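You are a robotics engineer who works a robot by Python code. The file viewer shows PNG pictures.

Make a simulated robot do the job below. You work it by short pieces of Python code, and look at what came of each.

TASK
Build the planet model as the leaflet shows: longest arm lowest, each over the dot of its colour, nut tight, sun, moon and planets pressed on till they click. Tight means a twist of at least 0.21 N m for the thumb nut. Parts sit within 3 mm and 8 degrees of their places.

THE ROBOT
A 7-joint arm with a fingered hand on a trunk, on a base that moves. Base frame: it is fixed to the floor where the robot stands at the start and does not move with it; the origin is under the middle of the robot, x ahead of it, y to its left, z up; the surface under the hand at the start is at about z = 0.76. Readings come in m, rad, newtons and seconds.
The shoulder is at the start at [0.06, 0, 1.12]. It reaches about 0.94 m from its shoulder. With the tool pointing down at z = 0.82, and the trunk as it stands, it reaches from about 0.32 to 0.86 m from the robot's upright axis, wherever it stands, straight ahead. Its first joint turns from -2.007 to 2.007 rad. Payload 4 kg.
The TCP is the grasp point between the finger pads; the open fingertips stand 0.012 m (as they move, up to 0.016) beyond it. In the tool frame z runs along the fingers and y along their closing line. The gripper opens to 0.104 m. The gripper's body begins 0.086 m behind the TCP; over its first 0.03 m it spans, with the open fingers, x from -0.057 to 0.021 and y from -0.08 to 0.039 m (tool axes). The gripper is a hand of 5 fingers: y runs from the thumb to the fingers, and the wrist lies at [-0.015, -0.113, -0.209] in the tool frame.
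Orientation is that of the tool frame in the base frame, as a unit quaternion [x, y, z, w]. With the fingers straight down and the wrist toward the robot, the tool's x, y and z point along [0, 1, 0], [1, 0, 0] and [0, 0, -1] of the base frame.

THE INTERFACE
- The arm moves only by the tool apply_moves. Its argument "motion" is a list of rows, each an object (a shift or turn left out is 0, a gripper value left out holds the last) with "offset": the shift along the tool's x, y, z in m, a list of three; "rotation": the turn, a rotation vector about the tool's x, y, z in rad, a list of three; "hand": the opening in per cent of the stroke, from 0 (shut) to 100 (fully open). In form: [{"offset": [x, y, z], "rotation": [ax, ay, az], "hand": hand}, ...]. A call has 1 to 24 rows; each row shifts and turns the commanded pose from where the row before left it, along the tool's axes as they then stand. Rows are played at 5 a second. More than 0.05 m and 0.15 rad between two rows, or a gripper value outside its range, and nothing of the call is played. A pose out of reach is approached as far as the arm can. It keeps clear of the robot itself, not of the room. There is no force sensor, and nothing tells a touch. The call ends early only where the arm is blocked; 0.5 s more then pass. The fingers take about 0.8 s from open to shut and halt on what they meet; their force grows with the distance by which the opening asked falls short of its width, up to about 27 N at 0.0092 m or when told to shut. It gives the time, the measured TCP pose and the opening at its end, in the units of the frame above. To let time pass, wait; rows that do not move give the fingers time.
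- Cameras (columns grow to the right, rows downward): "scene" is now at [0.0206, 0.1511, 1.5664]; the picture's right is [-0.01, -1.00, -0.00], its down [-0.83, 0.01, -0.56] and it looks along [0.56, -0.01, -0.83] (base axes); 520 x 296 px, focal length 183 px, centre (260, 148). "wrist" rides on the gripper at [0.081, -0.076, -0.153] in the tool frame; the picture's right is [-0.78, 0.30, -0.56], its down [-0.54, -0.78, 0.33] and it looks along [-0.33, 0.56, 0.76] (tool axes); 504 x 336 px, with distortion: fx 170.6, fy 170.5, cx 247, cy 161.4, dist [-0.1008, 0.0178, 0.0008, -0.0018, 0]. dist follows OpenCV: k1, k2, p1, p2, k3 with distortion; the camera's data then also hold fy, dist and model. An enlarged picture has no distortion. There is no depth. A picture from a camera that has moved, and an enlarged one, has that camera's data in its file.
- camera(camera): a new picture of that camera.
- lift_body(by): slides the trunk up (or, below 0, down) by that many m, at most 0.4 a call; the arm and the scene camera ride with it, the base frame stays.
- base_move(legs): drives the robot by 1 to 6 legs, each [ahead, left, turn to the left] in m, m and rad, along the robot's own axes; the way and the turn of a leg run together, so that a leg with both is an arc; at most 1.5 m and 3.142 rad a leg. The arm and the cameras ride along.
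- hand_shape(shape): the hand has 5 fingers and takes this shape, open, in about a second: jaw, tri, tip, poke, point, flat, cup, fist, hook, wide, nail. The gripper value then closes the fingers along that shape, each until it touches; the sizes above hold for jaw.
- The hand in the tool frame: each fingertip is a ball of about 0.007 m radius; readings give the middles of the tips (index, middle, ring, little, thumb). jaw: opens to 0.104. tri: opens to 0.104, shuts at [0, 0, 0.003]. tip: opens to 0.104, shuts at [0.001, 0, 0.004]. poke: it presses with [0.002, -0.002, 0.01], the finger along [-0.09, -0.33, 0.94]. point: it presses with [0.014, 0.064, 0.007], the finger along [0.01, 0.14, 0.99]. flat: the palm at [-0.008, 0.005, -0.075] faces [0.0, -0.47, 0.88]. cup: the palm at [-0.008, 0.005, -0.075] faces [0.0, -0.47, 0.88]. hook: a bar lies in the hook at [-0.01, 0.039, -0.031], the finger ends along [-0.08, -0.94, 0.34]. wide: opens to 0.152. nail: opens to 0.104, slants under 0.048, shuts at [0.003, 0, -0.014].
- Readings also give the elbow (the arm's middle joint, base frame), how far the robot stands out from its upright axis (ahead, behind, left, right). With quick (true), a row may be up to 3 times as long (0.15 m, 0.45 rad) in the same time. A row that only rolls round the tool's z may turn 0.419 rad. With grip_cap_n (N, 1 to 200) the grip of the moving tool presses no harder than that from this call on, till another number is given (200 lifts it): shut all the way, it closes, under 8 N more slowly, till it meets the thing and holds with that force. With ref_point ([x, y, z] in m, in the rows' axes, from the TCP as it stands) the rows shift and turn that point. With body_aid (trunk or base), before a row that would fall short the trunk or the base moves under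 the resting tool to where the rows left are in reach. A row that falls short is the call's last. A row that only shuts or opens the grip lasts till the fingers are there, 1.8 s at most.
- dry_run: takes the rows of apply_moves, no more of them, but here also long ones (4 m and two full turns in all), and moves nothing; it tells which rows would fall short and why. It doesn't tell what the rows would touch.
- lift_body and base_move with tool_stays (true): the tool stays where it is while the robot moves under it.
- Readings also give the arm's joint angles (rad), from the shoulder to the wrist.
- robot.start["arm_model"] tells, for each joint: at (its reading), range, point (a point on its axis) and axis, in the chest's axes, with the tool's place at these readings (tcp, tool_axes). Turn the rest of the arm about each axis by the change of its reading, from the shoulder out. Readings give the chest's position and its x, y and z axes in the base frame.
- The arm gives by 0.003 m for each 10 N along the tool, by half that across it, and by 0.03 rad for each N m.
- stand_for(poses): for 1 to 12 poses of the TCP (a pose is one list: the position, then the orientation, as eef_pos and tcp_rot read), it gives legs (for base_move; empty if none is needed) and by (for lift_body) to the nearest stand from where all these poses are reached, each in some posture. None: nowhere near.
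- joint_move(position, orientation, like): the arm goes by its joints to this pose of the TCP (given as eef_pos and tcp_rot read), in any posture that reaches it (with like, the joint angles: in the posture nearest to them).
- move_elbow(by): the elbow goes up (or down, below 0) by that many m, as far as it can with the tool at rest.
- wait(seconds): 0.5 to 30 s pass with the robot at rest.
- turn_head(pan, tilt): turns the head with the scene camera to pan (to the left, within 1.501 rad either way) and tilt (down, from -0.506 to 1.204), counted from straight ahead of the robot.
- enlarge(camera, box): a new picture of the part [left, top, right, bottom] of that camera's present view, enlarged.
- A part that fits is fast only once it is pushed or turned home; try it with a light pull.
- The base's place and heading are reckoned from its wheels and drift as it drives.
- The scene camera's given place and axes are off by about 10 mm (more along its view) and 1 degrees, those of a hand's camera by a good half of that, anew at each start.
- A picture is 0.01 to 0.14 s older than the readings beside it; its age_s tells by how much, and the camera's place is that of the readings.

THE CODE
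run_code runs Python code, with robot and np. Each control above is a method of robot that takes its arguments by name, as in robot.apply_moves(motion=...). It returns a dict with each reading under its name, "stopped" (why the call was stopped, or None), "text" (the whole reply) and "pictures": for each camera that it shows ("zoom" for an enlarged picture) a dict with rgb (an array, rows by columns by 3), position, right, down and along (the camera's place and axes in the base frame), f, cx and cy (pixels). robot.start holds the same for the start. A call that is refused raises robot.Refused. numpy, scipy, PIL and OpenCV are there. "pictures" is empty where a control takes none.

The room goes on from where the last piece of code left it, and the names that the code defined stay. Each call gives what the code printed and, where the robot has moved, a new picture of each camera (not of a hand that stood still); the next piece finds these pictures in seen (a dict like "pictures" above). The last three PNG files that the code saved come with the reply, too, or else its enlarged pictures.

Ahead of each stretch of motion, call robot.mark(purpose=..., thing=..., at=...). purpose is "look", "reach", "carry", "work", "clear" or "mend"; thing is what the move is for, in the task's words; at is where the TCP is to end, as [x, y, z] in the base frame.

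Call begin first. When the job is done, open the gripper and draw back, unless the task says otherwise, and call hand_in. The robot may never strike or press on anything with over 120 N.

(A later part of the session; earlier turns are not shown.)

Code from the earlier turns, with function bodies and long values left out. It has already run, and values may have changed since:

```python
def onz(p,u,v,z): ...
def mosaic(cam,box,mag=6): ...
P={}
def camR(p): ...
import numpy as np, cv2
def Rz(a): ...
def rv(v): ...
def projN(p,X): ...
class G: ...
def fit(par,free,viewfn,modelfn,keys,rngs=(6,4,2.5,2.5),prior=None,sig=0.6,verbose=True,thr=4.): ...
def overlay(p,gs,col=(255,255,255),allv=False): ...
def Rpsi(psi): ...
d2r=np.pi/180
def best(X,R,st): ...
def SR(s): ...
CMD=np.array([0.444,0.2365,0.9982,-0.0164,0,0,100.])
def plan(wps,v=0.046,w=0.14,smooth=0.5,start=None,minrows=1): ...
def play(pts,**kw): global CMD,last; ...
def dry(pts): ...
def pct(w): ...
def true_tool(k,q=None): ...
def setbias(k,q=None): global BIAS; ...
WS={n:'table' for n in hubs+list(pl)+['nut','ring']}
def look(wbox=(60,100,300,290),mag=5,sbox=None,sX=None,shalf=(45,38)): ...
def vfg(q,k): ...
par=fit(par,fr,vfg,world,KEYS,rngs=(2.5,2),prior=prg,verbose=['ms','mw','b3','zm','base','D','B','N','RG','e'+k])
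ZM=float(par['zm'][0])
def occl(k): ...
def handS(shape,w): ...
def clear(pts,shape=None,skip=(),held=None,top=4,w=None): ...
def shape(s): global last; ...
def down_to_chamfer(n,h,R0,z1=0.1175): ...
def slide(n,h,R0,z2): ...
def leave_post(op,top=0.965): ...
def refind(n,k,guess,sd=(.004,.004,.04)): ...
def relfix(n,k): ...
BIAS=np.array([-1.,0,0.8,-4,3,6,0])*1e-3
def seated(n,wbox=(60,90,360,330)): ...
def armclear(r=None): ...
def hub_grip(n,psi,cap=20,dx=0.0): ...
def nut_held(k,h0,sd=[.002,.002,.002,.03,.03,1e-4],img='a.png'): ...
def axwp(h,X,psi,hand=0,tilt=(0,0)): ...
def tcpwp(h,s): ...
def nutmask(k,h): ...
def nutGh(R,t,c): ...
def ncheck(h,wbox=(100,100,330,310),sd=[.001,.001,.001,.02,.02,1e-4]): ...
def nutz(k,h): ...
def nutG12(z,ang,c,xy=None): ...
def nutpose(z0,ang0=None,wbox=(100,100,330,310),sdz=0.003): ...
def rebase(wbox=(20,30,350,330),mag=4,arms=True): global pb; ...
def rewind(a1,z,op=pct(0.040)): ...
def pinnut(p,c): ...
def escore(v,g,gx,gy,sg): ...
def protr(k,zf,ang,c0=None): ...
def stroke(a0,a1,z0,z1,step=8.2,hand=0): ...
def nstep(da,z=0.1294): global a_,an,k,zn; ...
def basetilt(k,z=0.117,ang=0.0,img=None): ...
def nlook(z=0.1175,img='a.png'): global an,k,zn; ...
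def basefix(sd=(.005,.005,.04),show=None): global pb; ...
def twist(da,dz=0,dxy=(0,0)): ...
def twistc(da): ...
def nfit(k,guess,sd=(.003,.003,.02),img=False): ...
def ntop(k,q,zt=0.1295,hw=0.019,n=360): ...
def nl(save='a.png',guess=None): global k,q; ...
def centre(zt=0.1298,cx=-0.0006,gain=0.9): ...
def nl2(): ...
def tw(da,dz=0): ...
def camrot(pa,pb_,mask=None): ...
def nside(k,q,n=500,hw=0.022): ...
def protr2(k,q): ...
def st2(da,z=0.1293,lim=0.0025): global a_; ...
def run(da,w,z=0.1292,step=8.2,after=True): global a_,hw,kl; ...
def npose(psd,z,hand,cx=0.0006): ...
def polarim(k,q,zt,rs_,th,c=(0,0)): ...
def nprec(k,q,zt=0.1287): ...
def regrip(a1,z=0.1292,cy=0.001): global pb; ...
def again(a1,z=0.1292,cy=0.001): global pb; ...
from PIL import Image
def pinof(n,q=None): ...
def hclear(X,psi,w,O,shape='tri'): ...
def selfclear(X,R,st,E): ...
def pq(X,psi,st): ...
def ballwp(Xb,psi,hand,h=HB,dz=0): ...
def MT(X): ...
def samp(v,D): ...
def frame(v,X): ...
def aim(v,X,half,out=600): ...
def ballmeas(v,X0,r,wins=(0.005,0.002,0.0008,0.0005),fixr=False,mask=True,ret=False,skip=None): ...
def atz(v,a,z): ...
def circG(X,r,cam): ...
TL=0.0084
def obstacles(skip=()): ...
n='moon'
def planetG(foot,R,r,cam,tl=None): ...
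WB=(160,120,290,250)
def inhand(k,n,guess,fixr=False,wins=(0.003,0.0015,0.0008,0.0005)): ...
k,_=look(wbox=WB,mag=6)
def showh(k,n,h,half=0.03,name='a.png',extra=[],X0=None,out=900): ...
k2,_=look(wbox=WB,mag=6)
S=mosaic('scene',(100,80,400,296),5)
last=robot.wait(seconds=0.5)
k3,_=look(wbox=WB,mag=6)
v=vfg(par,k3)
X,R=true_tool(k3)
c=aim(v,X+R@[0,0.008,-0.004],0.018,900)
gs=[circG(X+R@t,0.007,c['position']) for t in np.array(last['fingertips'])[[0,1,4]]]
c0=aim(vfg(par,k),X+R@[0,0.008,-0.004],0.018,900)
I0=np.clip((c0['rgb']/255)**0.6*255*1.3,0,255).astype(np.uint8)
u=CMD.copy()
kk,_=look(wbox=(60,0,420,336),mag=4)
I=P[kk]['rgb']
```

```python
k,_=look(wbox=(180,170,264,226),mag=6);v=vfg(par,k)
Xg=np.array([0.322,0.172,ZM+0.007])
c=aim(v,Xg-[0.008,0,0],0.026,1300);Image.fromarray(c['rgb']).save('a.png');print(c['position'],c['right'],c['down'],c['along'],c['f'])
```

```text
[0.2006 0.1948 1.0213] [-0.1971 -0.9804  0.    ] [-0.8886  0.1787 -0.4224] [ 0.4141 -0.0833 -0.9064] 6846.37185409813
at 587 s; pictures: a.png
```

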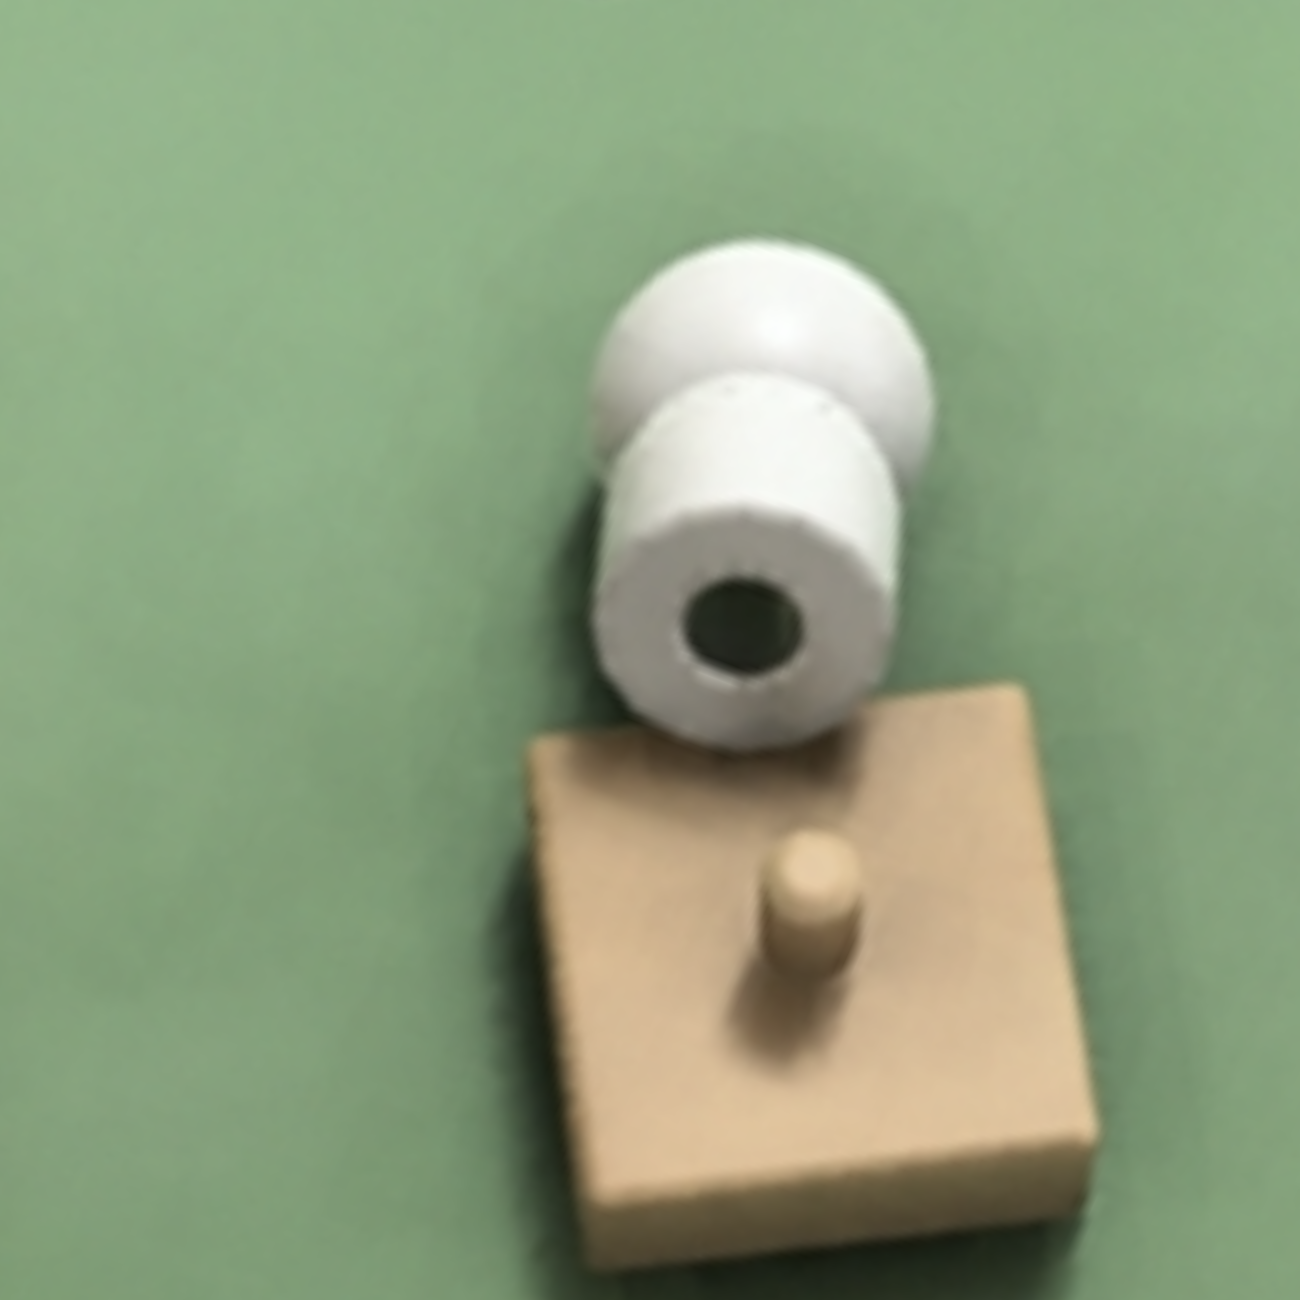

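```python
def Raxis(u):
    "rotation whose -z is u (ball -> foot)"
    z=-np.array(u,float);z/=np.linalg.norm(z);x=np.cross([0,1.,0.01],z);x/=np.linalg.norm(x);return np.c_[x,np.cross(z,x),z]
def uvec(az,el): return np.array([np.cos(el)*np.cos(az),np.cos(el)*np.sin(az),np.sin(el)])
def planetG(Xb,R,r,cam,L=None,rt=0.0057,rb=0.0023,top=None):
    L=L or r+TL;g=G(R,np.array(Xb[:3]),cam);g.sph([0,0,0],r);g.cyl([0,0],rt,-L,(top or 0.010)-L,n=8)
    if (R.T@(cam-Xb[:3]))[2]<-L: g.circ([0,0,-L-1e-5],rb,n=16)
    return g
def blockG(b,cam):
    g=G(Rz(b[3]),np.array(b[:3]),cam);g.box([0,0,b[5]/2],[b[4],b[4],b[5]]);g.cyl([0,0],0.0019,b[5],b[5]+b[6]);return g
Xb=onz(c,762,408,ZM+0.007);Xf=onz(c,745,627,ZM+0.0147);print(Xb,Xf,np.linalg.norm(Xf-Xb),onz(c,812,930,ZM+0.0075))
d=Xf-Xb;par['mo']=np.r_[Xb,np.arctan2(d[1],d[0]),np.arcsin(d[2]/np.linalg.norm(d))];par['MO']=np.array([0.007,0.0154,0.0057,0.0023,0.010])
par['blk']=np.r_[onz(c,812,930,ZM+0.0075)[:2],ZM,-0.06,0.020,0.0075,0.006]
def mmod(q,k_,cam): return [planetG(q['mo'],Raxis(uvec(*q['mo'][3:5])),q['MO'][0],cam,*q['MO'][1:]),blockG(q['blk'],cam)]
Image.fromarray(overlay(c,mmod(par,k,c['position']))).save('a.png')
```

```text
[0.3237 0.1654 0.7731] [0.3107 0.1689 0.7808] 0.01553254632704286 [0.3007 0.1682 0.7736]
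at 587 s; pictures: a.png
```

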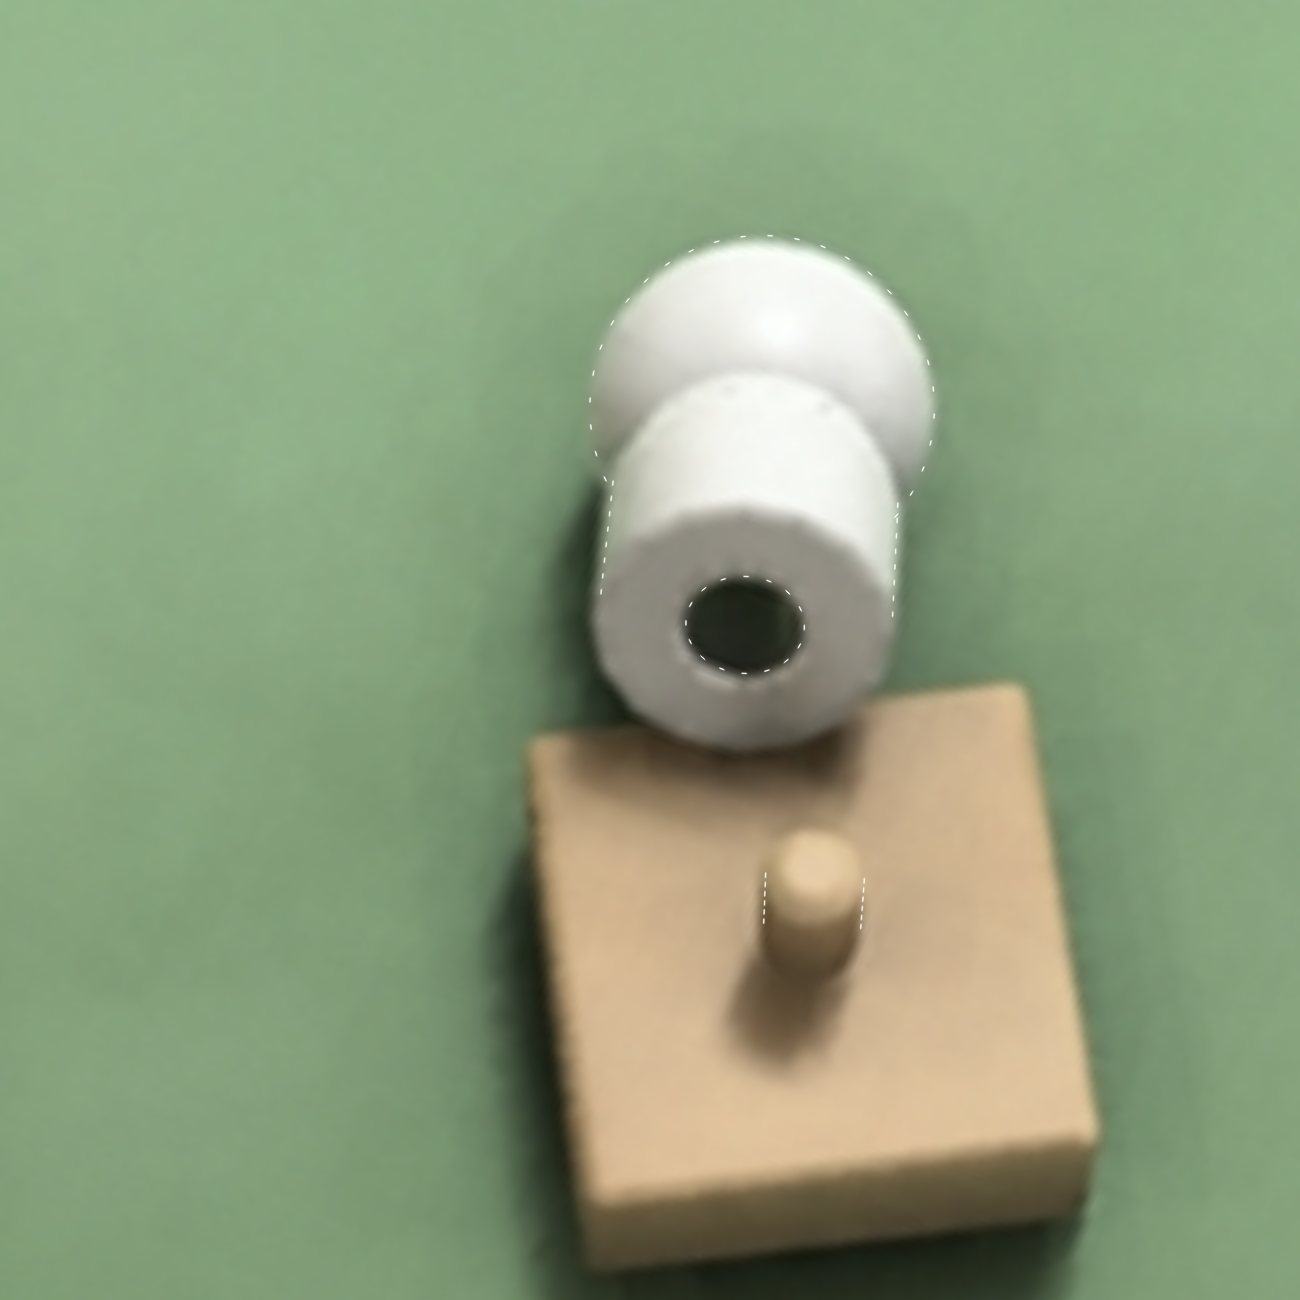

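```python
cs=np.array([onz(c,u_,v_,ZM+0.007) for u_,v_ in [(533,740),(1022,685),(1097,1137),(590,1200)]]);print(np.round(cs,4),np.linalg.norm(np.diff(cs,axis=0),axis=1))
for hh in(0.006,0.007,0.008):
    X_=onz(c,590,1200,ZM+hh);X_[2]=ZM;print(hh,projN(c,X_[None]))
BLK=cs.copy();Gp=Xb+0.0068*(Xf-Xb)/np.linalg.norm(Xf-Xb);print(Gp)
st=(0.0122,-0.135,-0.013,1.121)
for psd in(75,80,85):
    Rp=Rpsi(psd*d2r);Rp=rv(Rp[:,1]*32*d2r)@Rp;print(psd,np.round(Rp[:,2],2),best(Gp-0.004*Rp[:,2],Rp,st))
for ph in(-40,-20,0,20,40):
    z_=uvec(ph*d2r,0);x_=np.array([0,0,-1.]);Rq=np.c_[x_,np.cross(z_,x_),z_];print(ph,best(pinof('moon')+[0,0,.02],Rq,st))
```

```text
[[0.311  0.1773 0.7731]
 [0.3096 0.1578 0.7731]
 [0.2902 0.1591 0.7731]
 [0.2915 0.1789 0.7731]] [0.0196 0.0194 0.0198]
0.006 [[ 591.2064 1253.094 ]]
0.007 [[ 591.4083 1261.979 ]]
0.008 [[ 591.6104 1270.8744]]
[0.318  0.1669 0.7764]
75 [-0.51  0.14 -0.85] (0, array([-0.45,  1.06, -0.  ,  1.88,  1.48,  0.83, -2.07]), np.float64(0.77), (-80, 80))
80 [-0.52  0.09 -0.85] (0, array([-0.46,  1.07,  0.  ,  1.84,  1.37,  0.85, -2.02]), np.float64(0.82), (-80, 80))
85 [-0.53  0.05 -0.85] (0, array([-0.47,  1.08, -0.  ,  1.79,  1.26,  0.88, -1.98]), np.float64(0.86), (-80, 80))
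-40 (-20, array([-1.11,  1.09, -0.36,  1.94, -2.15,  1.24,  1.63]), np.float64(0.71), (-80, 40))
-20 (-70, array([-1.55,  1.55, -0.96,  2.1 , -2.47,  1.04,  2.52]), np.float64(0.39), (-80, 80))
0 (70, array([0.64, 1.55, 0.95, 2.13, 2.43, 1.02, 0.63]), np.float64(0.43), (-80, 80))
20 (20, array([0.25, 1.08, 0.35, 2.02, 2.06, 1.27, 1.48]), np.float64(0.63), (-50, 80))
40 (30, array([0.47, 1.18, 0.52, 1.8 , 1.42, 1.11, 1.83]), np.float64(0.85), (-30, 80))
at 587 s; pictures: none, as the robot has not moved
```

```python
def state_of(X,R,near=0.,hand=0.):
    z=-R[:,2];ax=np.cross([0,0,1.],z);t=ax/max(np.linalg.norm(ax),1e-12)*np.arctan2(np.linalg.norm(ax),z[2])
    y=(rv(t).T@R)[:,1];ps=np.arctan2(y[1],y[0]);ps+=2*np.pi*np.round((near-ps)/(2*np.pi))
    return np.r_[X,ps,t[:2],hand]
par['mo'][2]=ZM+0.007;WS['moon']='hand'
Rp=Rpsi(82*d2r);Rp=rv(Rp[:,1]*32*d2r)@Rp
PT=np.array([0.0008,0,0.004])   # pinch point in the tool frame (tip shape)
BIAS[:]=[0,0.001,0,0,0,0,0]
def poseWP(Xpt,R,hand,pt=PT,near=None): return state_of(np.array(Xpt)-R@pt,R,CMD[3] if near is None else near,hand)-BIAS
op=pct(0.030)
pre=poseWP(Gp-0.024*Rp[:,2],Rp,op);gr=poseWP(Gp,Rp,op);hi=pre.copy();hi[:3]-=0.03*Rp[:,2];hi[3:6]=CMD[3:6]+0.75*(pre-CMD)[3:6]
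c0=CMD.copy();c0[6]=100
pts=plan([hi,pre],start=c0,smooth=0.4);print(len(pts));clear(np.vstack([pts,gr]),shape='tip',top=6)
def Rplace(ph,u_t):
    "tool rotation with heading ph that points the tool-frame axis u_t straight down"
    z_=uvec(ph,0);x_=np.array([0,0,-1.]);R0=np.c_[x_,np.cross(z_,x_),z_];u=R0@u_t;ax=np.cross(u,[0,0,-1.]);return rv(ax/max(1e-9,np.linalg.norm(ax))*np.arctan2(np.linalg.norm(ax),-u[2]))@R0
u_t=Rp.T@(Xf-Xb)/np.linalg.norm(Xf-Xb);print(u_t)
for ph in(-30,0,25):
    Rq=Rplace(ph*d2r,u_t);up=gr.copy();up[:3]+=[0.03,0,0.10];pl_=poseWP(pinof('moon')+[0,0,.03],Rq,0,near=gr[3]);mid=pl_.copy();mid[:3]+=[-0.02,0,0.05]
    p2=plan([up,mid,pl_],start=gr);print(ph,len(p2));dry(np.vstack([pts[::3],gr,p2[2::2],p2[-1]]));clear(p2,shape='tip',w=0.012)
```

```text
10
clear (10 rows): index-Jupiter 14mm@10.0; thumb-sun 19mm@10.0; curl-Jupiter 35mm@10.0; palm-Jupiter 56mm@10.0; curl-sun 57mm@10.0; palm-sun 61mm@10.0
[0.9936 0.1066 0.0363]
-30 21
dry: every row is in reach
fingertips at the last pose, as now bent (base frame): [[0.561, 0.07, 0.938], [0.558, 0.067, 0.957], [0.5, 0.1, 0.975], [0.495, 0.102, 0.988], [0.558, 0.069, 0.946]]
clear (20 rows): index-blue 16mm@20.0; index-Jupiter 18mm@0.0; thumb-blue 19mm@20.0; thumb-sun 23mm@0.0
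0 21
dry: every row is in reach
fingertips at the last pose, as now bent (base frame): [[0.558, 0.07, 0.938], [0.558, 0.066, 0.957], [0.491, 0.066, 0.976], [0.486, 0.065, 0.988], [0.557, 0.068, 0.946]]
clear (20 rows): index-blue 16mm@20.0; index-Jupiter 18mm@0.0; thumb-blue 19mm@20.0; thumb-sun 23mm@0.0
25 21
dry: every row is in reach
fingertips at the last pose, as now bent (base frame): [[0.557, 0.069, 0.938], [0.558, 0.066, 0.957], [0.497, 0.036, 0.975], [0.493, 0.034, 0.988], [0.556, 0.067, 0.946]]
clear (20 rows): index-blue 16mm@20.0; index-Jupiter 18mm@0.0; thumb-blue 19mm@20.0; thumb-sun 23mm@0.0
at 587 s; pictures: scene, wrist
```

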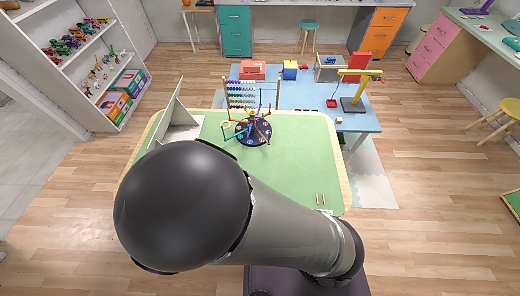

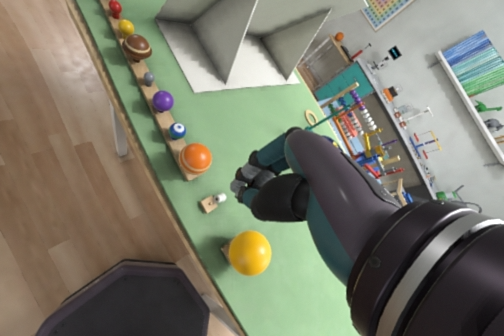

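```python
Rp=Rpsi(80*d2r);Rp=rv(Rp[:,1]*31*d2r)@Rp
pre=poseWP(Gp-0.024*Rp[:,2],Rp,op);gr=poseWP(Gp,Rp,op);hi=pre.copy();hi[:3]-=0.03*Rp[:,2];hi[3:6]=CMD[3:6]+0.75*(pre-CMD)[3:6]
for kx,H in handS('tip',0.03).items(): print(kx,'%.1f'%(((H[:,:3]@Rp.T+gr[:3])[:,2]-H[:,3]).min()*1e3-ZM*1e3),end='; ')
robot.mark(purpose='mend',thing='moon',at=[float(x) for x in gr[:3]])
shape('tip');pts=plan([hi,pre],smooth=0.4);play(pts);armclear();print(last['fingertips'])
k,_=look(wbox=(150,120,290,250),mag=6);v=vfg(par,k);X,R=true_tool(k)
c=aim(v,(Gp+X)/2,0.04,1300);gs=[circG(X+R@t,0.007,c['position']) for t in np.array(last['fingertips'])[[0,4]]]
Image.fromarray(overlay(c,mmod(par,k,c['position'])+gs)).save('a.png')
```

```text
palm 50.6; wrist 90.5; cam 166.4; thumb 3.0; index 3.0; curl 16.0; t 590.9 rows 9 meas-cmd mm [ 0.9  2.6 -0. ] mrad [-11.   5.   5.] w 0.0292 q [-0.168, 1.045, 0.335, 1.852, -2.094, -0.62, 1.311] ["joints allow a turn about the tool's z of: [0.873, -5.061]"] 
arm clear blue 92 mm swivel right 18 deg
[[0.0004, 0.0216, 0.004], [-0.0082, -0.0028, -0.047], [-0.0249, -0.0069, -0.0563], [-0.0363, -0.0083, -0.0625], [0.0009, -0.0229, 0.0023]]
at 591 s; pictures: scene, wrist, a.png
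```

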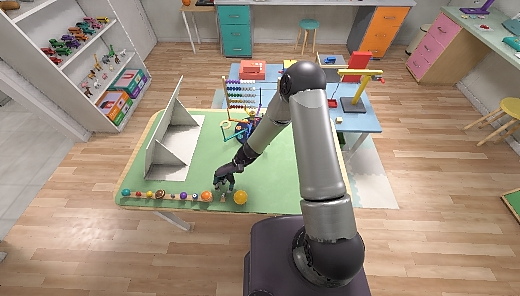

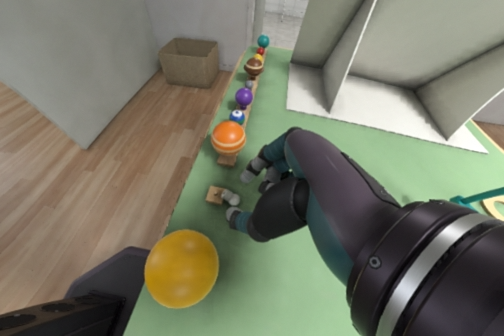

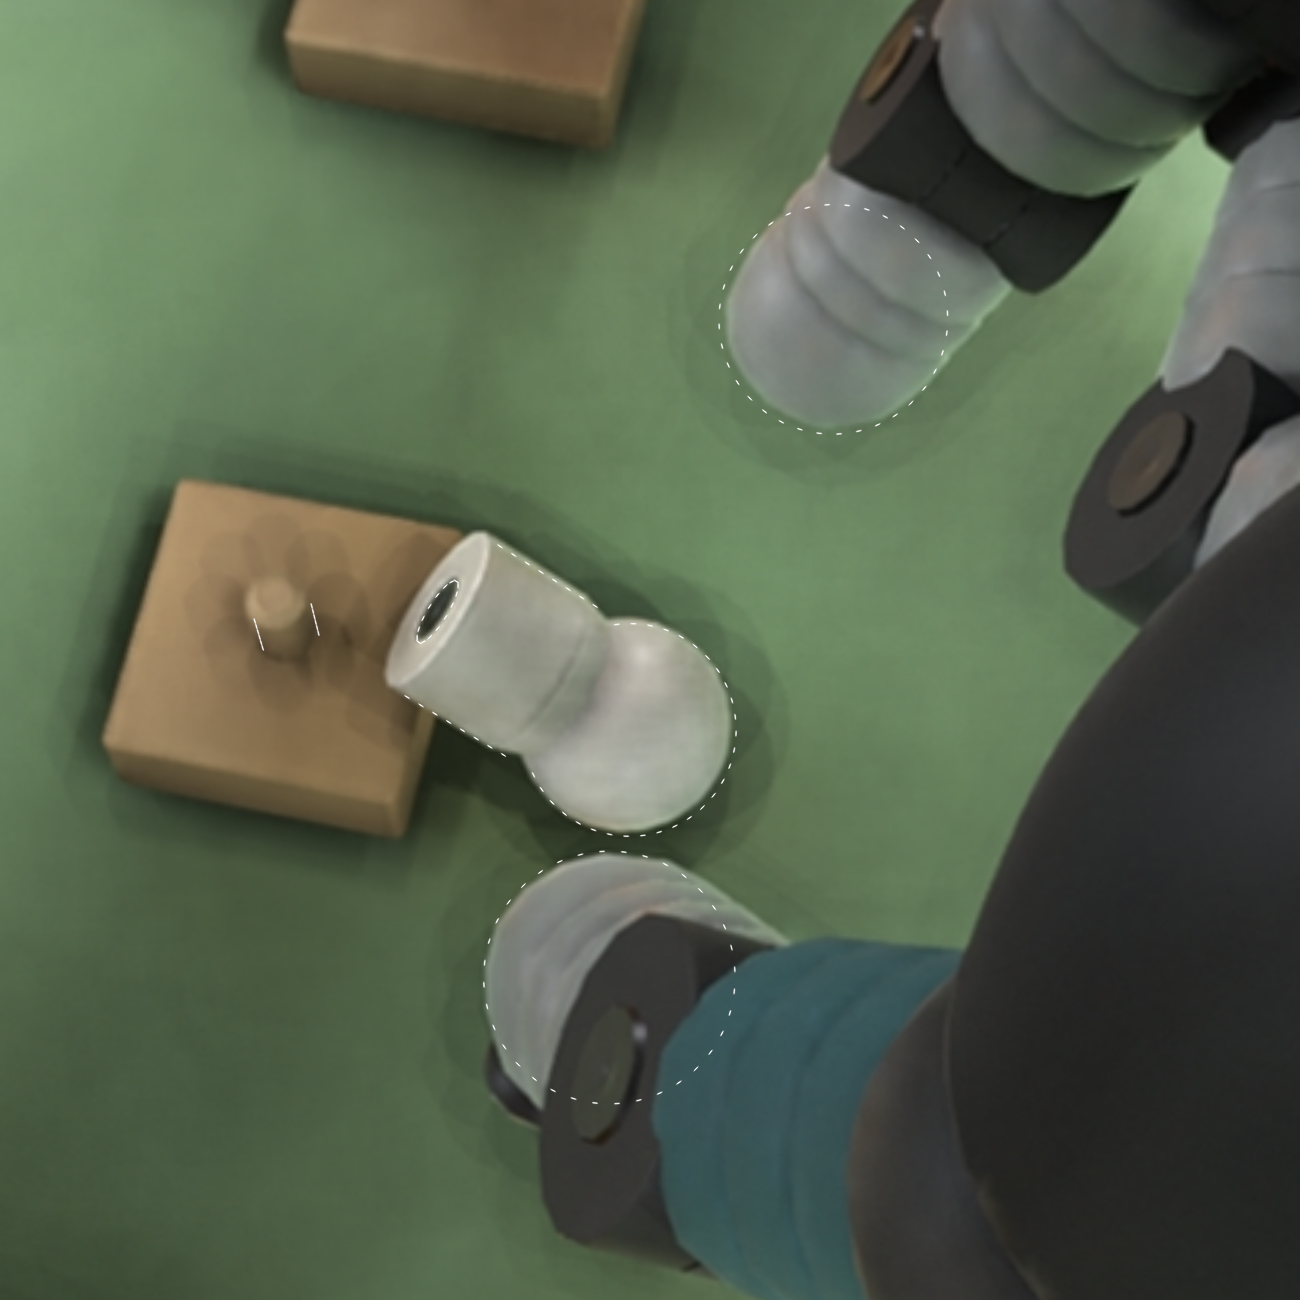

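```python
kA=k
par.update(fit(par,{'mo':[.002,.002,.0002,.1,.1]},vfg,lambda q,k_,cam:mmod(q,k_,cam)[:1],[k],rngs=(4,3,2),verbose=['mo']))
setbias(k);Gp=par['mo'][:3]+0.0066*uvec(*par['mo'][3:5]);PT=np.array([0.0007,-0.0005,0.0036])
gr=poseWP(Gp,Rp,pct(0.024));print(gr-CMD)
pts=plan([gr],v=0.010,smooth=0.35);print(len(pts));play(pts);print(last['fingertips'])
def molook(show=True):
    global k
    k,_=look(wbox=(190,150,274,230),mag=6);v=vfg(par,k);X,R=true_tool(k)
    par.update(fit(par,{'mo':[.002,.002,.0002,.1,.1]},vfg,lambda q,k_,cam:mmod(q,k_,cam)[:1],[k],rngs=(6,4,3,2),verbose=['mo']))
    G_=par['mo'][:3]+0.0066*uvec(*par['mo'][3:5]);print('grip point in tool',np.round(R.T@(G_-X)*1e3,1),'axis',np.round(R.T@uvec(*par['mo'][3:5]),3))
    c=aim(v,G_,0.028,1100);gs=[circG(X+R@t,0.007,c['position']) for t in np.array(last['fingertips'])[[0,4]]]
    Image.fromarray(overlay(c,mmod(par,k,c['position'])+gs)).save('a.png');return R.T@(G_-X)
gt=molook()
```

```text
n {'w208': 60} med|r| 0.33
  mo [0.3233 0.1657 0.7731 2.8967 0.5702] sd [0.0001 0.0001 0.0002 0.0097 0.0148]
BIAS mm [-0.7 -0.  -0.6] mrad [-8.3  4.4  4.4]
[-0.0116  0.0033 -0.0198  0.0083 -0.0044 -0.0044 -5.7692]
5
t 592.2 rows 4 meas-cmd mm [0.7 1.8 0.6] mrad [-12.   5.   2.] w 0.0255 q [-0.154, 1.11, 0.374, 1.854, -2.079, -0.555, 1.25] ["joints allow a turn about the tool's z of: [0.524, -5.061]"] 
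[[0.0008, 0.0187, 0.0042], [-0.0082, -0.0028, -0.047], [-0.0251, -0.0074, -0.0551], [-0.0361, -0.0077, -0.0611], [-0.0001, -0.0198, 0.0018]]
n {'w209': 58} med|r| 0.70
  mo [0.3232 0.1671 0.7731 2.929  0.613 ] sd [0.0001 0.0001 0.0002 0.0122 0.0176]
grip point in tool [-0.5  0.1  5.2] axis [ 0.997  0.031 -0.072]
at 593 s; pictures: scene, wrist, a.png
```

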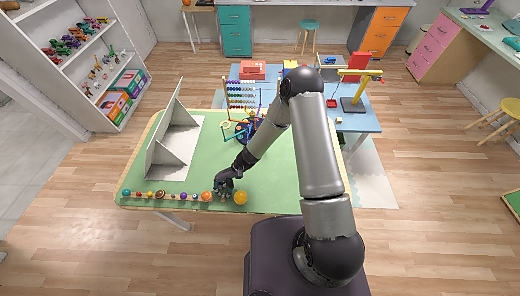

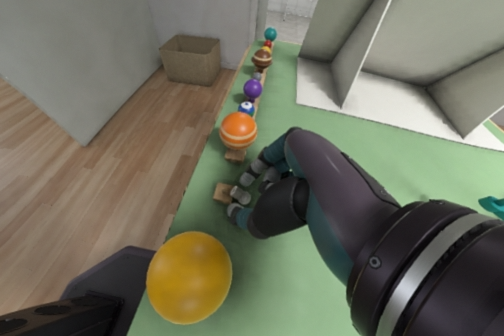

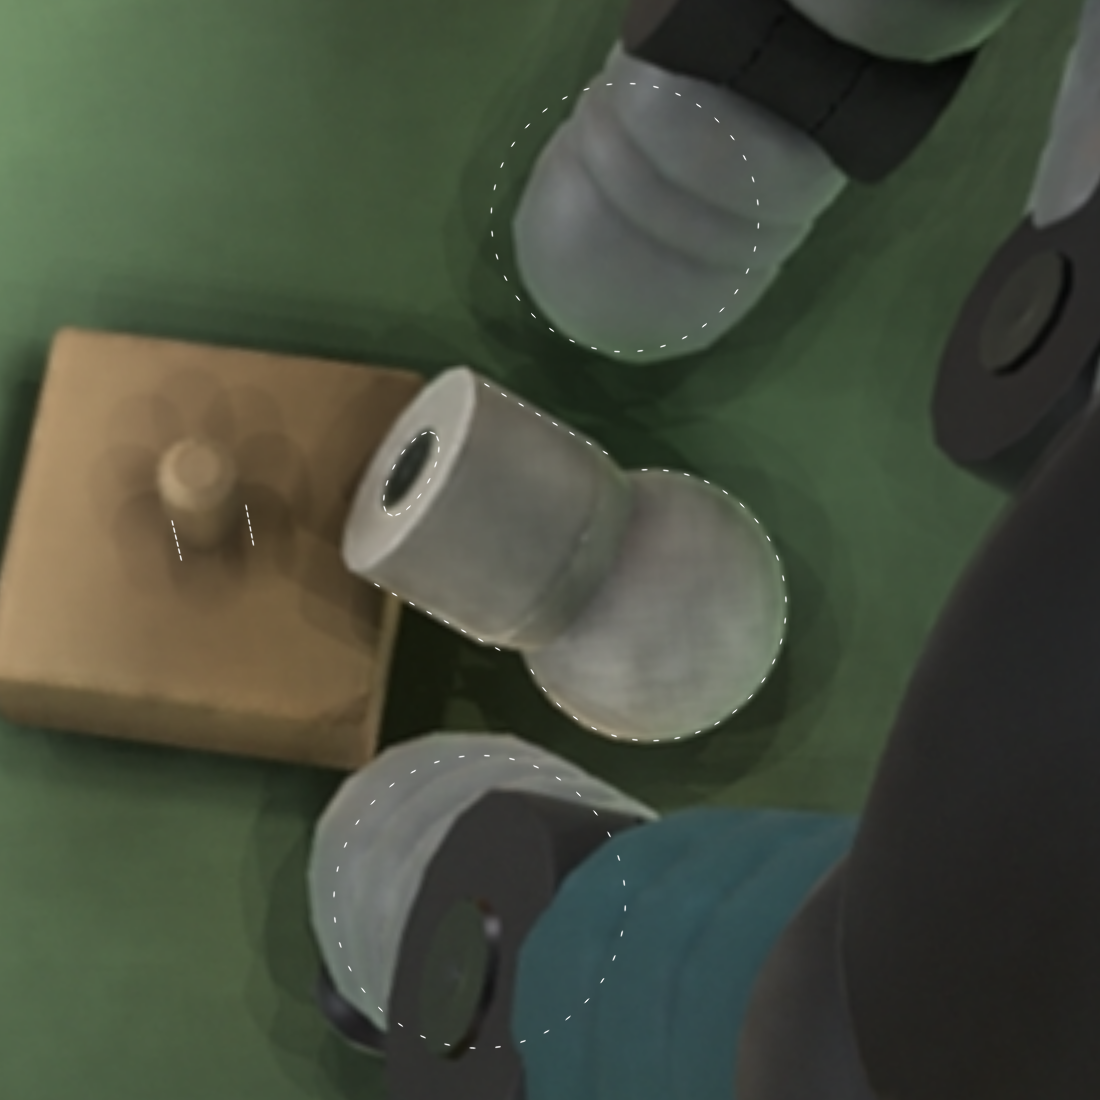

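```python
def blockG(b,cam):
    g=G(Rz(b[3]),np.array(b[:3]),cam);a=b[4]/2;H=b[5];g.box([0,0,H/2],[b[4]*0.98,b[4]*0.98,H*0.98]);g.cyl([0,0],0.0019,H,H+b[6]*0.8)
    C=np.array([[a,a],[-a,a],[-a,-a],[a,-a]]);cl=Rz(b[3]).T@(cam-b[:3])
    for i in range(4):
        p,q_=C[i],C[(i+1)%4];nrm=(p+q_)/2;front=(cl[:2]-nrm)@nrm>0
        g.seg([*p,0 if front else H],[*q_,0 if front else H],n=10)
    return g
kB=k;k0='w207';print([kk for kk in P if kk[0]=='w'][-5:])
par['blk']=np.array([0.3006,0.1683,ZM,-0.068,0.020,0.008,0.007]);par['mo']=np.array([0.3235,0.1656,0.7731,2.89,0.55])
par['e'+kB]=np.r_[camR(P[kB]).T@[0,-0.0014,0],0,0,0]
fr={'mo':[.002,.002,.00001,.1,.1],'blk':[.002,.002,1e-6,.05,.001,1e-5,1e-6],'MO':[.00005,.0005,.0002,.0002,1e-6]}
for kk in(k0,kA,kB): fr['e'+kk]=[.001]*3+[.001]*3
par.update(fit(par,fr,vfg,mmod,[k0,kA,kB],rngs=(5,4,3,2),verbose=list(fr)))
X,R=true_tool(kB);G_=par['mo'][:3]+0.0066*uvec(*par['mo'][3:5]);print('grip point in tool',np.round(R.T@(G_-X)*1e3,1),'axis',np.round(R.T@uvec(*par['mo'][3:5]),3),X)
last=robot.wait(seconds=0.5) if False else last
v=vfg(par,kB);c=aim(v,G_,0.03,1100);Image.fromarray(overlay(c,mmod(par,kB,c['position']))).save('a.png')
for i,(t,sk) in enumerate([(np.array([0,0.0175,0.004]),lambda th:np.cos(th-2.4)<-0.1),(np.array([0.0008,-0.0186,0.003]),lambda th:np.cos(th-3.6)<0.2)]):
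    a,d,ni=ballmeas(v,X+R@t,0.0069,wins=(0.002,0.001,0.0006),fixr=True,mask=False,skip=sk);aa=R.T@a;ct=R.T@(v['position']-X);print(ni,'tip at z=3.5:',np.round((ct+aa*(0.0035-ct[2])/aa[2])*1e3,1))
```

```text
['w205', 'w206', 'w207', 'w208', 'w209']
n {'w207': 105, 'w208': 102, 'w209': 104} med|r| 0.24
  mo [0.3233 0.1656 0.7731 2.8711 0.5202] sd [0.0006 0.0006 0.     0.0052 0.0087]
  blk [ 0.3001  0.1685  0.7661 -0.0724  0.0197  0.008   0.007 ] sd [0.0005 0.0006 0.     0.005  0.0001 0.     0.    ]
  MO [0.007  0.015  0.0059 0.0023 0.01  ] sd [0.     0.0001 0.     0.     0.    ]
  ew207 [-0.0002 -0.      0.0001 -0.0001  0.      0.0001] sd [0.0005 0.0006 0.0008 0.001  0.001  0.001 ]
  ew208 [ 0.0001 -0.     -0.0005 -0.0001 -0.0001 -0.    ] sd [0.0006 0.0005 0.0006 0.001  0.001  0.001 ]
  ew209 [-0.0001  0.0014 -0.0003  0.      0.     -0.0001] sd [0.0006 0.0005 0.0006 0.001  0.001  0.001 ]
grip point in tool [-0.3  0.2  5.4] axis [0.996 0.083 0.019] [0.3203 0.1664 0.7812]
57 tip at z=3.5: [-0.1 18.3  3.5]
41 tip at z=3.5: [  0.9 -18.6   3.5]
at 593 s; pictures: a.png
```

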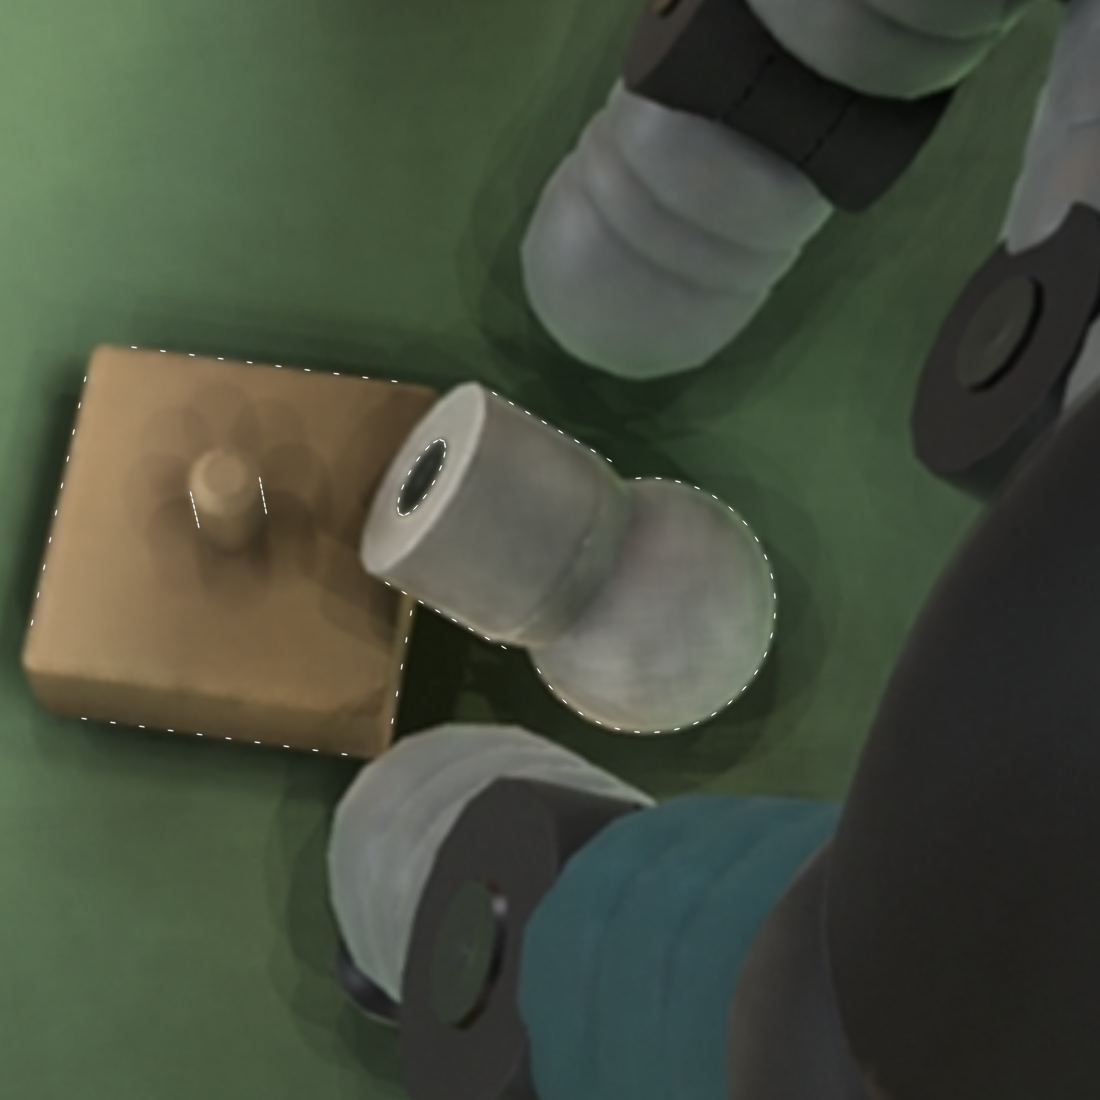

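```python
TL=0.008
s=CMD.copy();s[:3]+=SR(CMD)@[-0.0008,0.0003,0.0019];s[6]=pct(0.019)
play(np.vstack([CMD,s,s]),grip_cap_n=3);print(last['fingertips'])
def molook2():
    global k
    k,_=look(wbox=(190,150,274,230),mag=6)
    par.update(fit(par,{'e'+k:[.0012]*3+[.001]*3},vfg,mmod,[k],rngs=(8,5,3,2),verbose=['e'+k]))
    X,R=true_tool(k);G_=par['mo'][:3]+0.0066*uvec(*par['mo'][3:5]);print('grip point in tool',np.round(R.T@(G_-X)*1e3,1),X)
    c=aim(vfg(par,k),G_,0.028,1100);gs=[circG(X+R@t,0.007,c['position']) for t in np.array(last['fingertips'])[[0,4]]]
    Image.fromarray(overlay(c,mmod(par,k,c['position'])+gs)).save('a.png');return R.T@(G_-X)
gt=molook2()
```

```text
t 596.5 rows 2 meas-cmd mm [0.4 0.9 2.5] mrad [-10.   0.   4.] w 0.0224 q [-0.155, 1.11, 0.37, 1.854, -2.079, -0.555, 1.251] ["joints allow a turn about the tool's z of: [4.363, -5.061]"] 
[[0.0012, 0.0143, 0.0032], [-0.0093, -0.0044, -0.0536], [-0.0252, -0.0052, -0.0611], [-0.0363, -0.0064, -0.0659], [0.0023, -0.0158, 0.0019]]
n {'w210': 81} med|r| 0.41
  ew210 [ 0.0001  0.0017  0.0001 -0.0001  0.      0.0002] sd [0.0002 0.0002 0.0003 0.001  0.001  0.001 ]
grip point in tool [0.8 1.2 3.4] [0.32   0.1656 0.7789]
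at 597 s; pictures: scene, wrist, a.png
```

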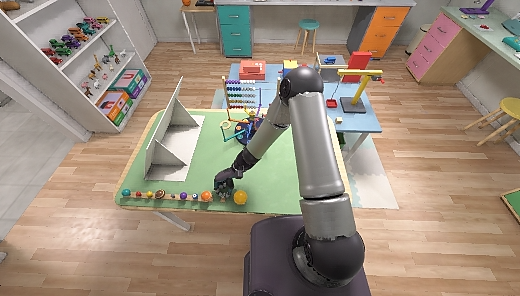

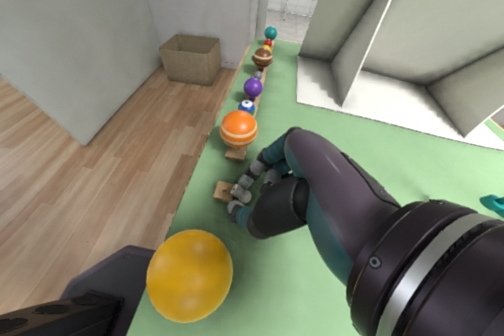

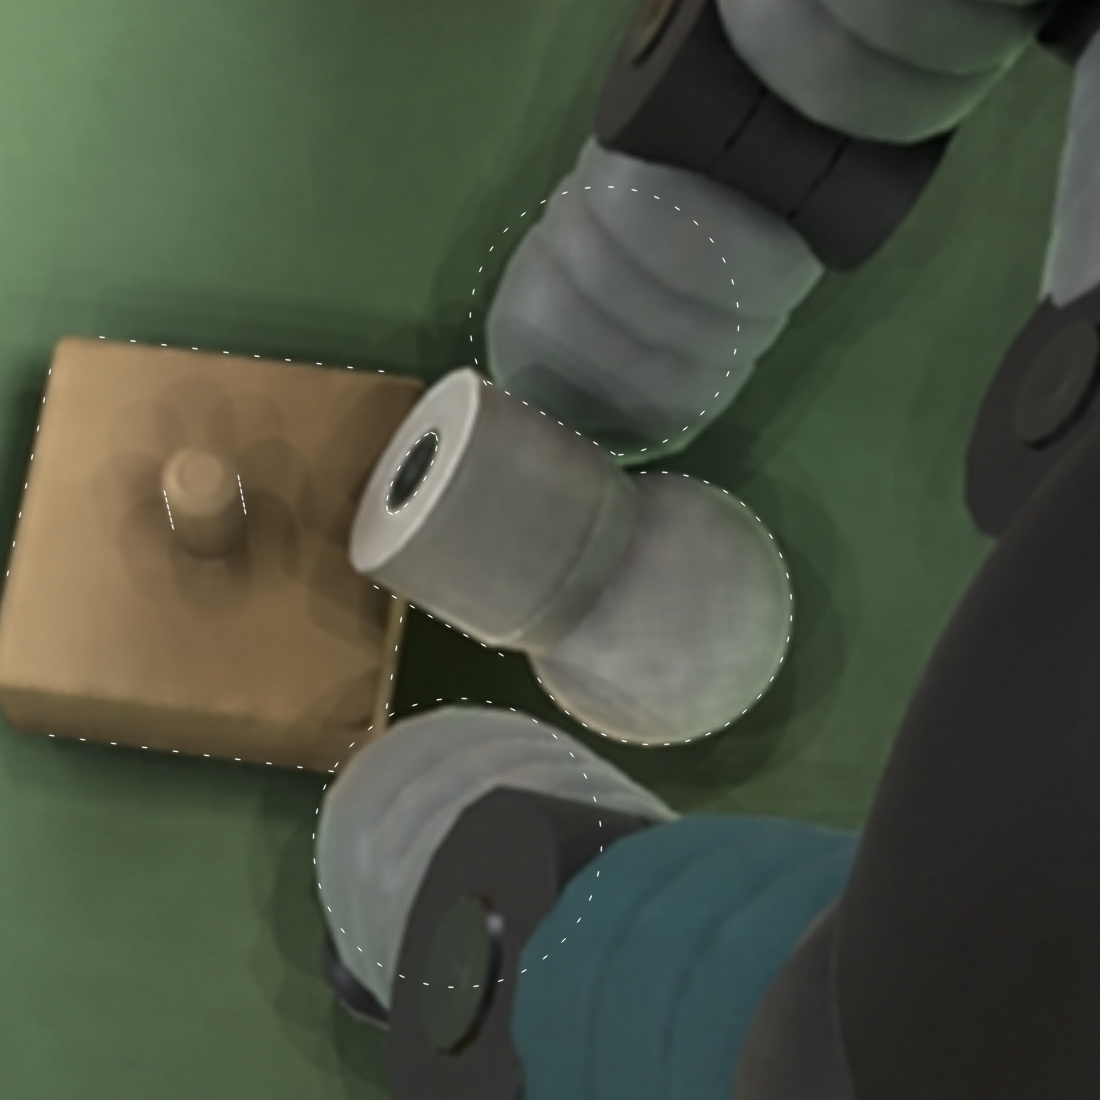

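```python
s=CMD.copy();s[:3]+=SR(CMD)@[0.0003,0.0010,-0.0004];s[6]=0
play(np.vstack([CMD,s]),grip_cap_n=3);print(last['fingertips'])
k,_=look(wbox=(190,150,274,230),mag=6);X,R=true_tool(k);G_=par['mo'][:3]+0.0066*uvec(*par['mo'][3:5])
par['e'+k]=par['ew210'].copy()
c=aim(vfg(par,k),G_,0.028,1100);gs=[circG(X+R@t,0.007,c['position']) for t in np.array(last['fingertips'])[[0,4]]]
Image.fromarray(overlay(c,mmod(par,k,c['position']))).save('a.png')
```

```text
t 597.4 rows 1 meas-cmd mm [-0.9  1.5  1.7] mrad [-10.   0.   4.] w 0.02 q [-0.161, 1.11, 0.368, 1.85, -2.079, -0.555, 1.255] ["joints allow a turn about the tool's z of: [4.363, -5.061]"] 
[[0.001, 0.0133, 0.0029], [-0.0093, -0.0044, -0.0536], [-0.0252, -0.0052, -0.0611], [-0.0363, -0.0064, -0.0659], [0.0023, -0.0145, 0.0022]]
at 597 s; pictures: scene, wrist, a.png
```

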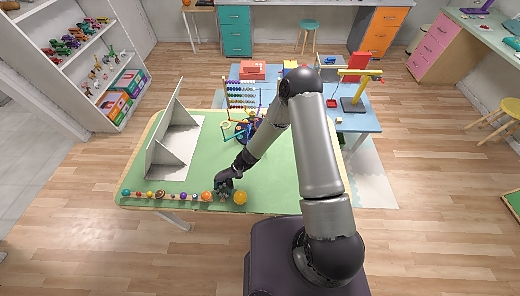

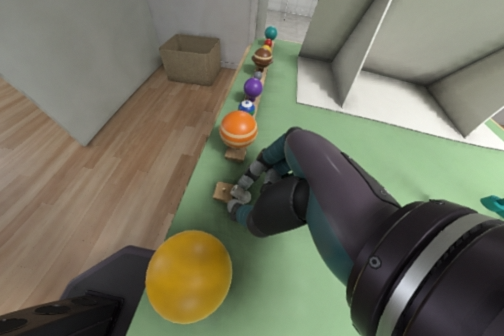

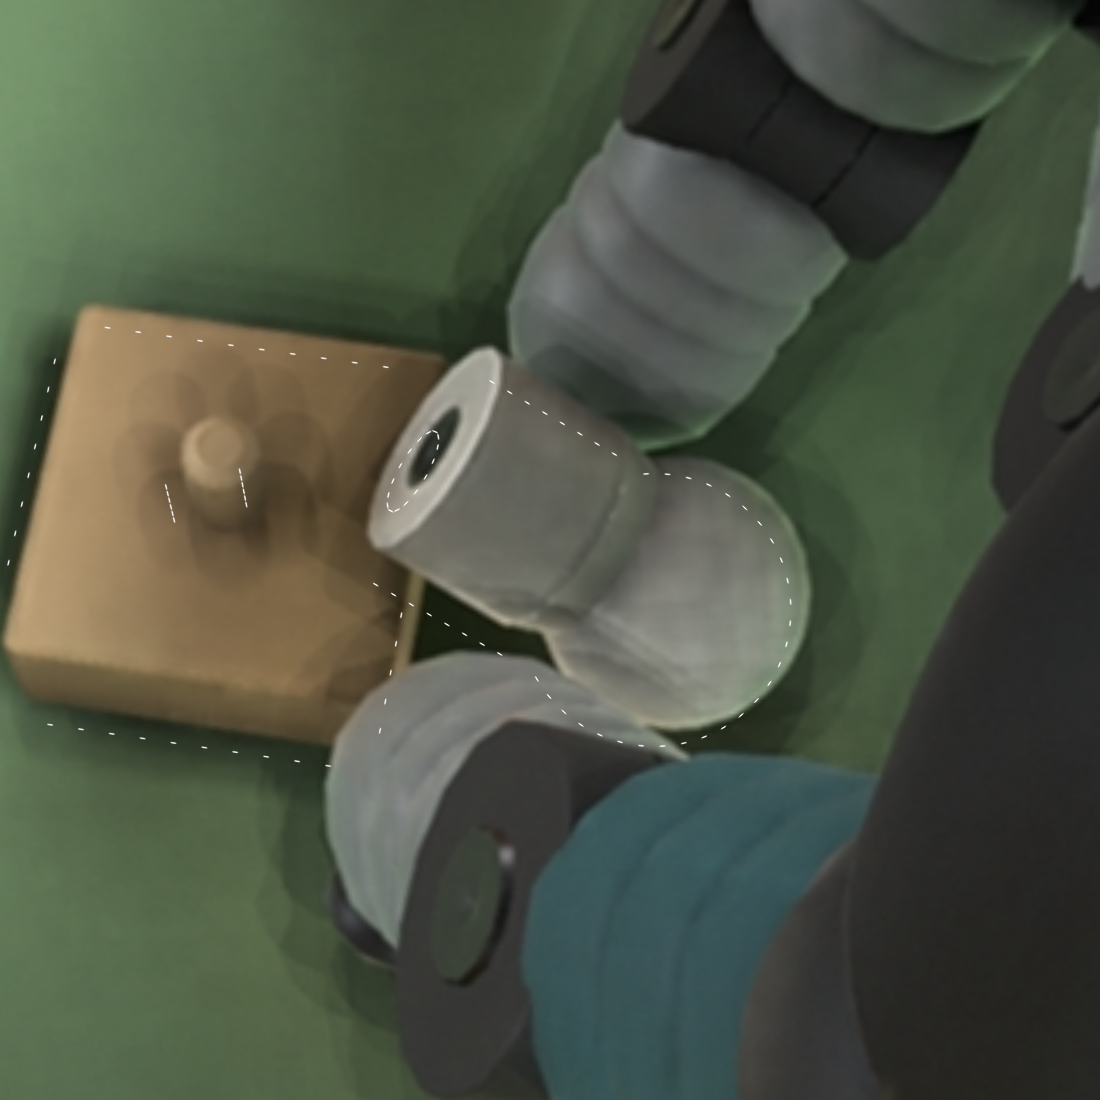

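```python
last=robot.wait(seconds=1.0);print(last['gripper_width'],last['fingertips'],last['eef_pos'])
def molook3():
    global k
    k,_=look(wbox=(190,150,274,230),mag=6);par['e'+k]=par['ew210'].copy()
    par.update(fit(par,{'e'+k:[.0015]*3+[.001]*3},vfg,lambda q,k_,cam:[blockG(q['blk'],cam)],[k],rngs=(10,6,3,2),verbose=['e'+k]))
    par.update(fit(par,{'mo':[.002,.002,.0007,.1,.1]},vfg,mmod,[k],rngs=(5,3,2),verbose=['mo']))
    X,R=true_tool(k);G_=par['mo'][:3]+0.0066*uvec(*par['mo'][3:5]);print('grip point in tool',np.round(R.T@(G_-X)*1e3,1),X,np.round(R.T@uvec(*par['mo'][3:5]),3))
    c=aim(vfg(par,k),G_,0.028,1100);gs=[circG(X+R@t,0.007,c['position']) for t in np.array(last['fingertips'])[[0,4]]]
    Image.fromarray(overlay(c,mmod(par,k,c['position'])+gs)).save('a.png')
molook3()
```

```text
0.0192 [[0.0016, 0.0122, 0.0032], [-0.0093, -0.0044, -0.0536], [-0.0252, -0.0052, -0.0611], [-0.0363, -0.0064, -0.0659], [0.001, -0.0124, 0.0021]] [0.3217, 0.1707, 0.7787]
n {'w212': 44} med|r| 0.26
  ew212 [-0.0004  0.0027 -0.0013 -0.0002 -0.0001  0.0001] sd [0.0002 0.0002 0.0007 0.001  0.001  0.001 ]
n {'w212': 70} med|r| 0.23
  mo [0.3241 0.1663 0.7732 2.9529 0.5085] sd [0.0001 0.0004 0.0006 0.0208 0.0184]
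grip point in tool [0.2 0.7 3.6] [0.3202 0.1664 0.7794] [1.    0.011 0.029]
at 599 s; pictures: scene, wrist, a.png
```

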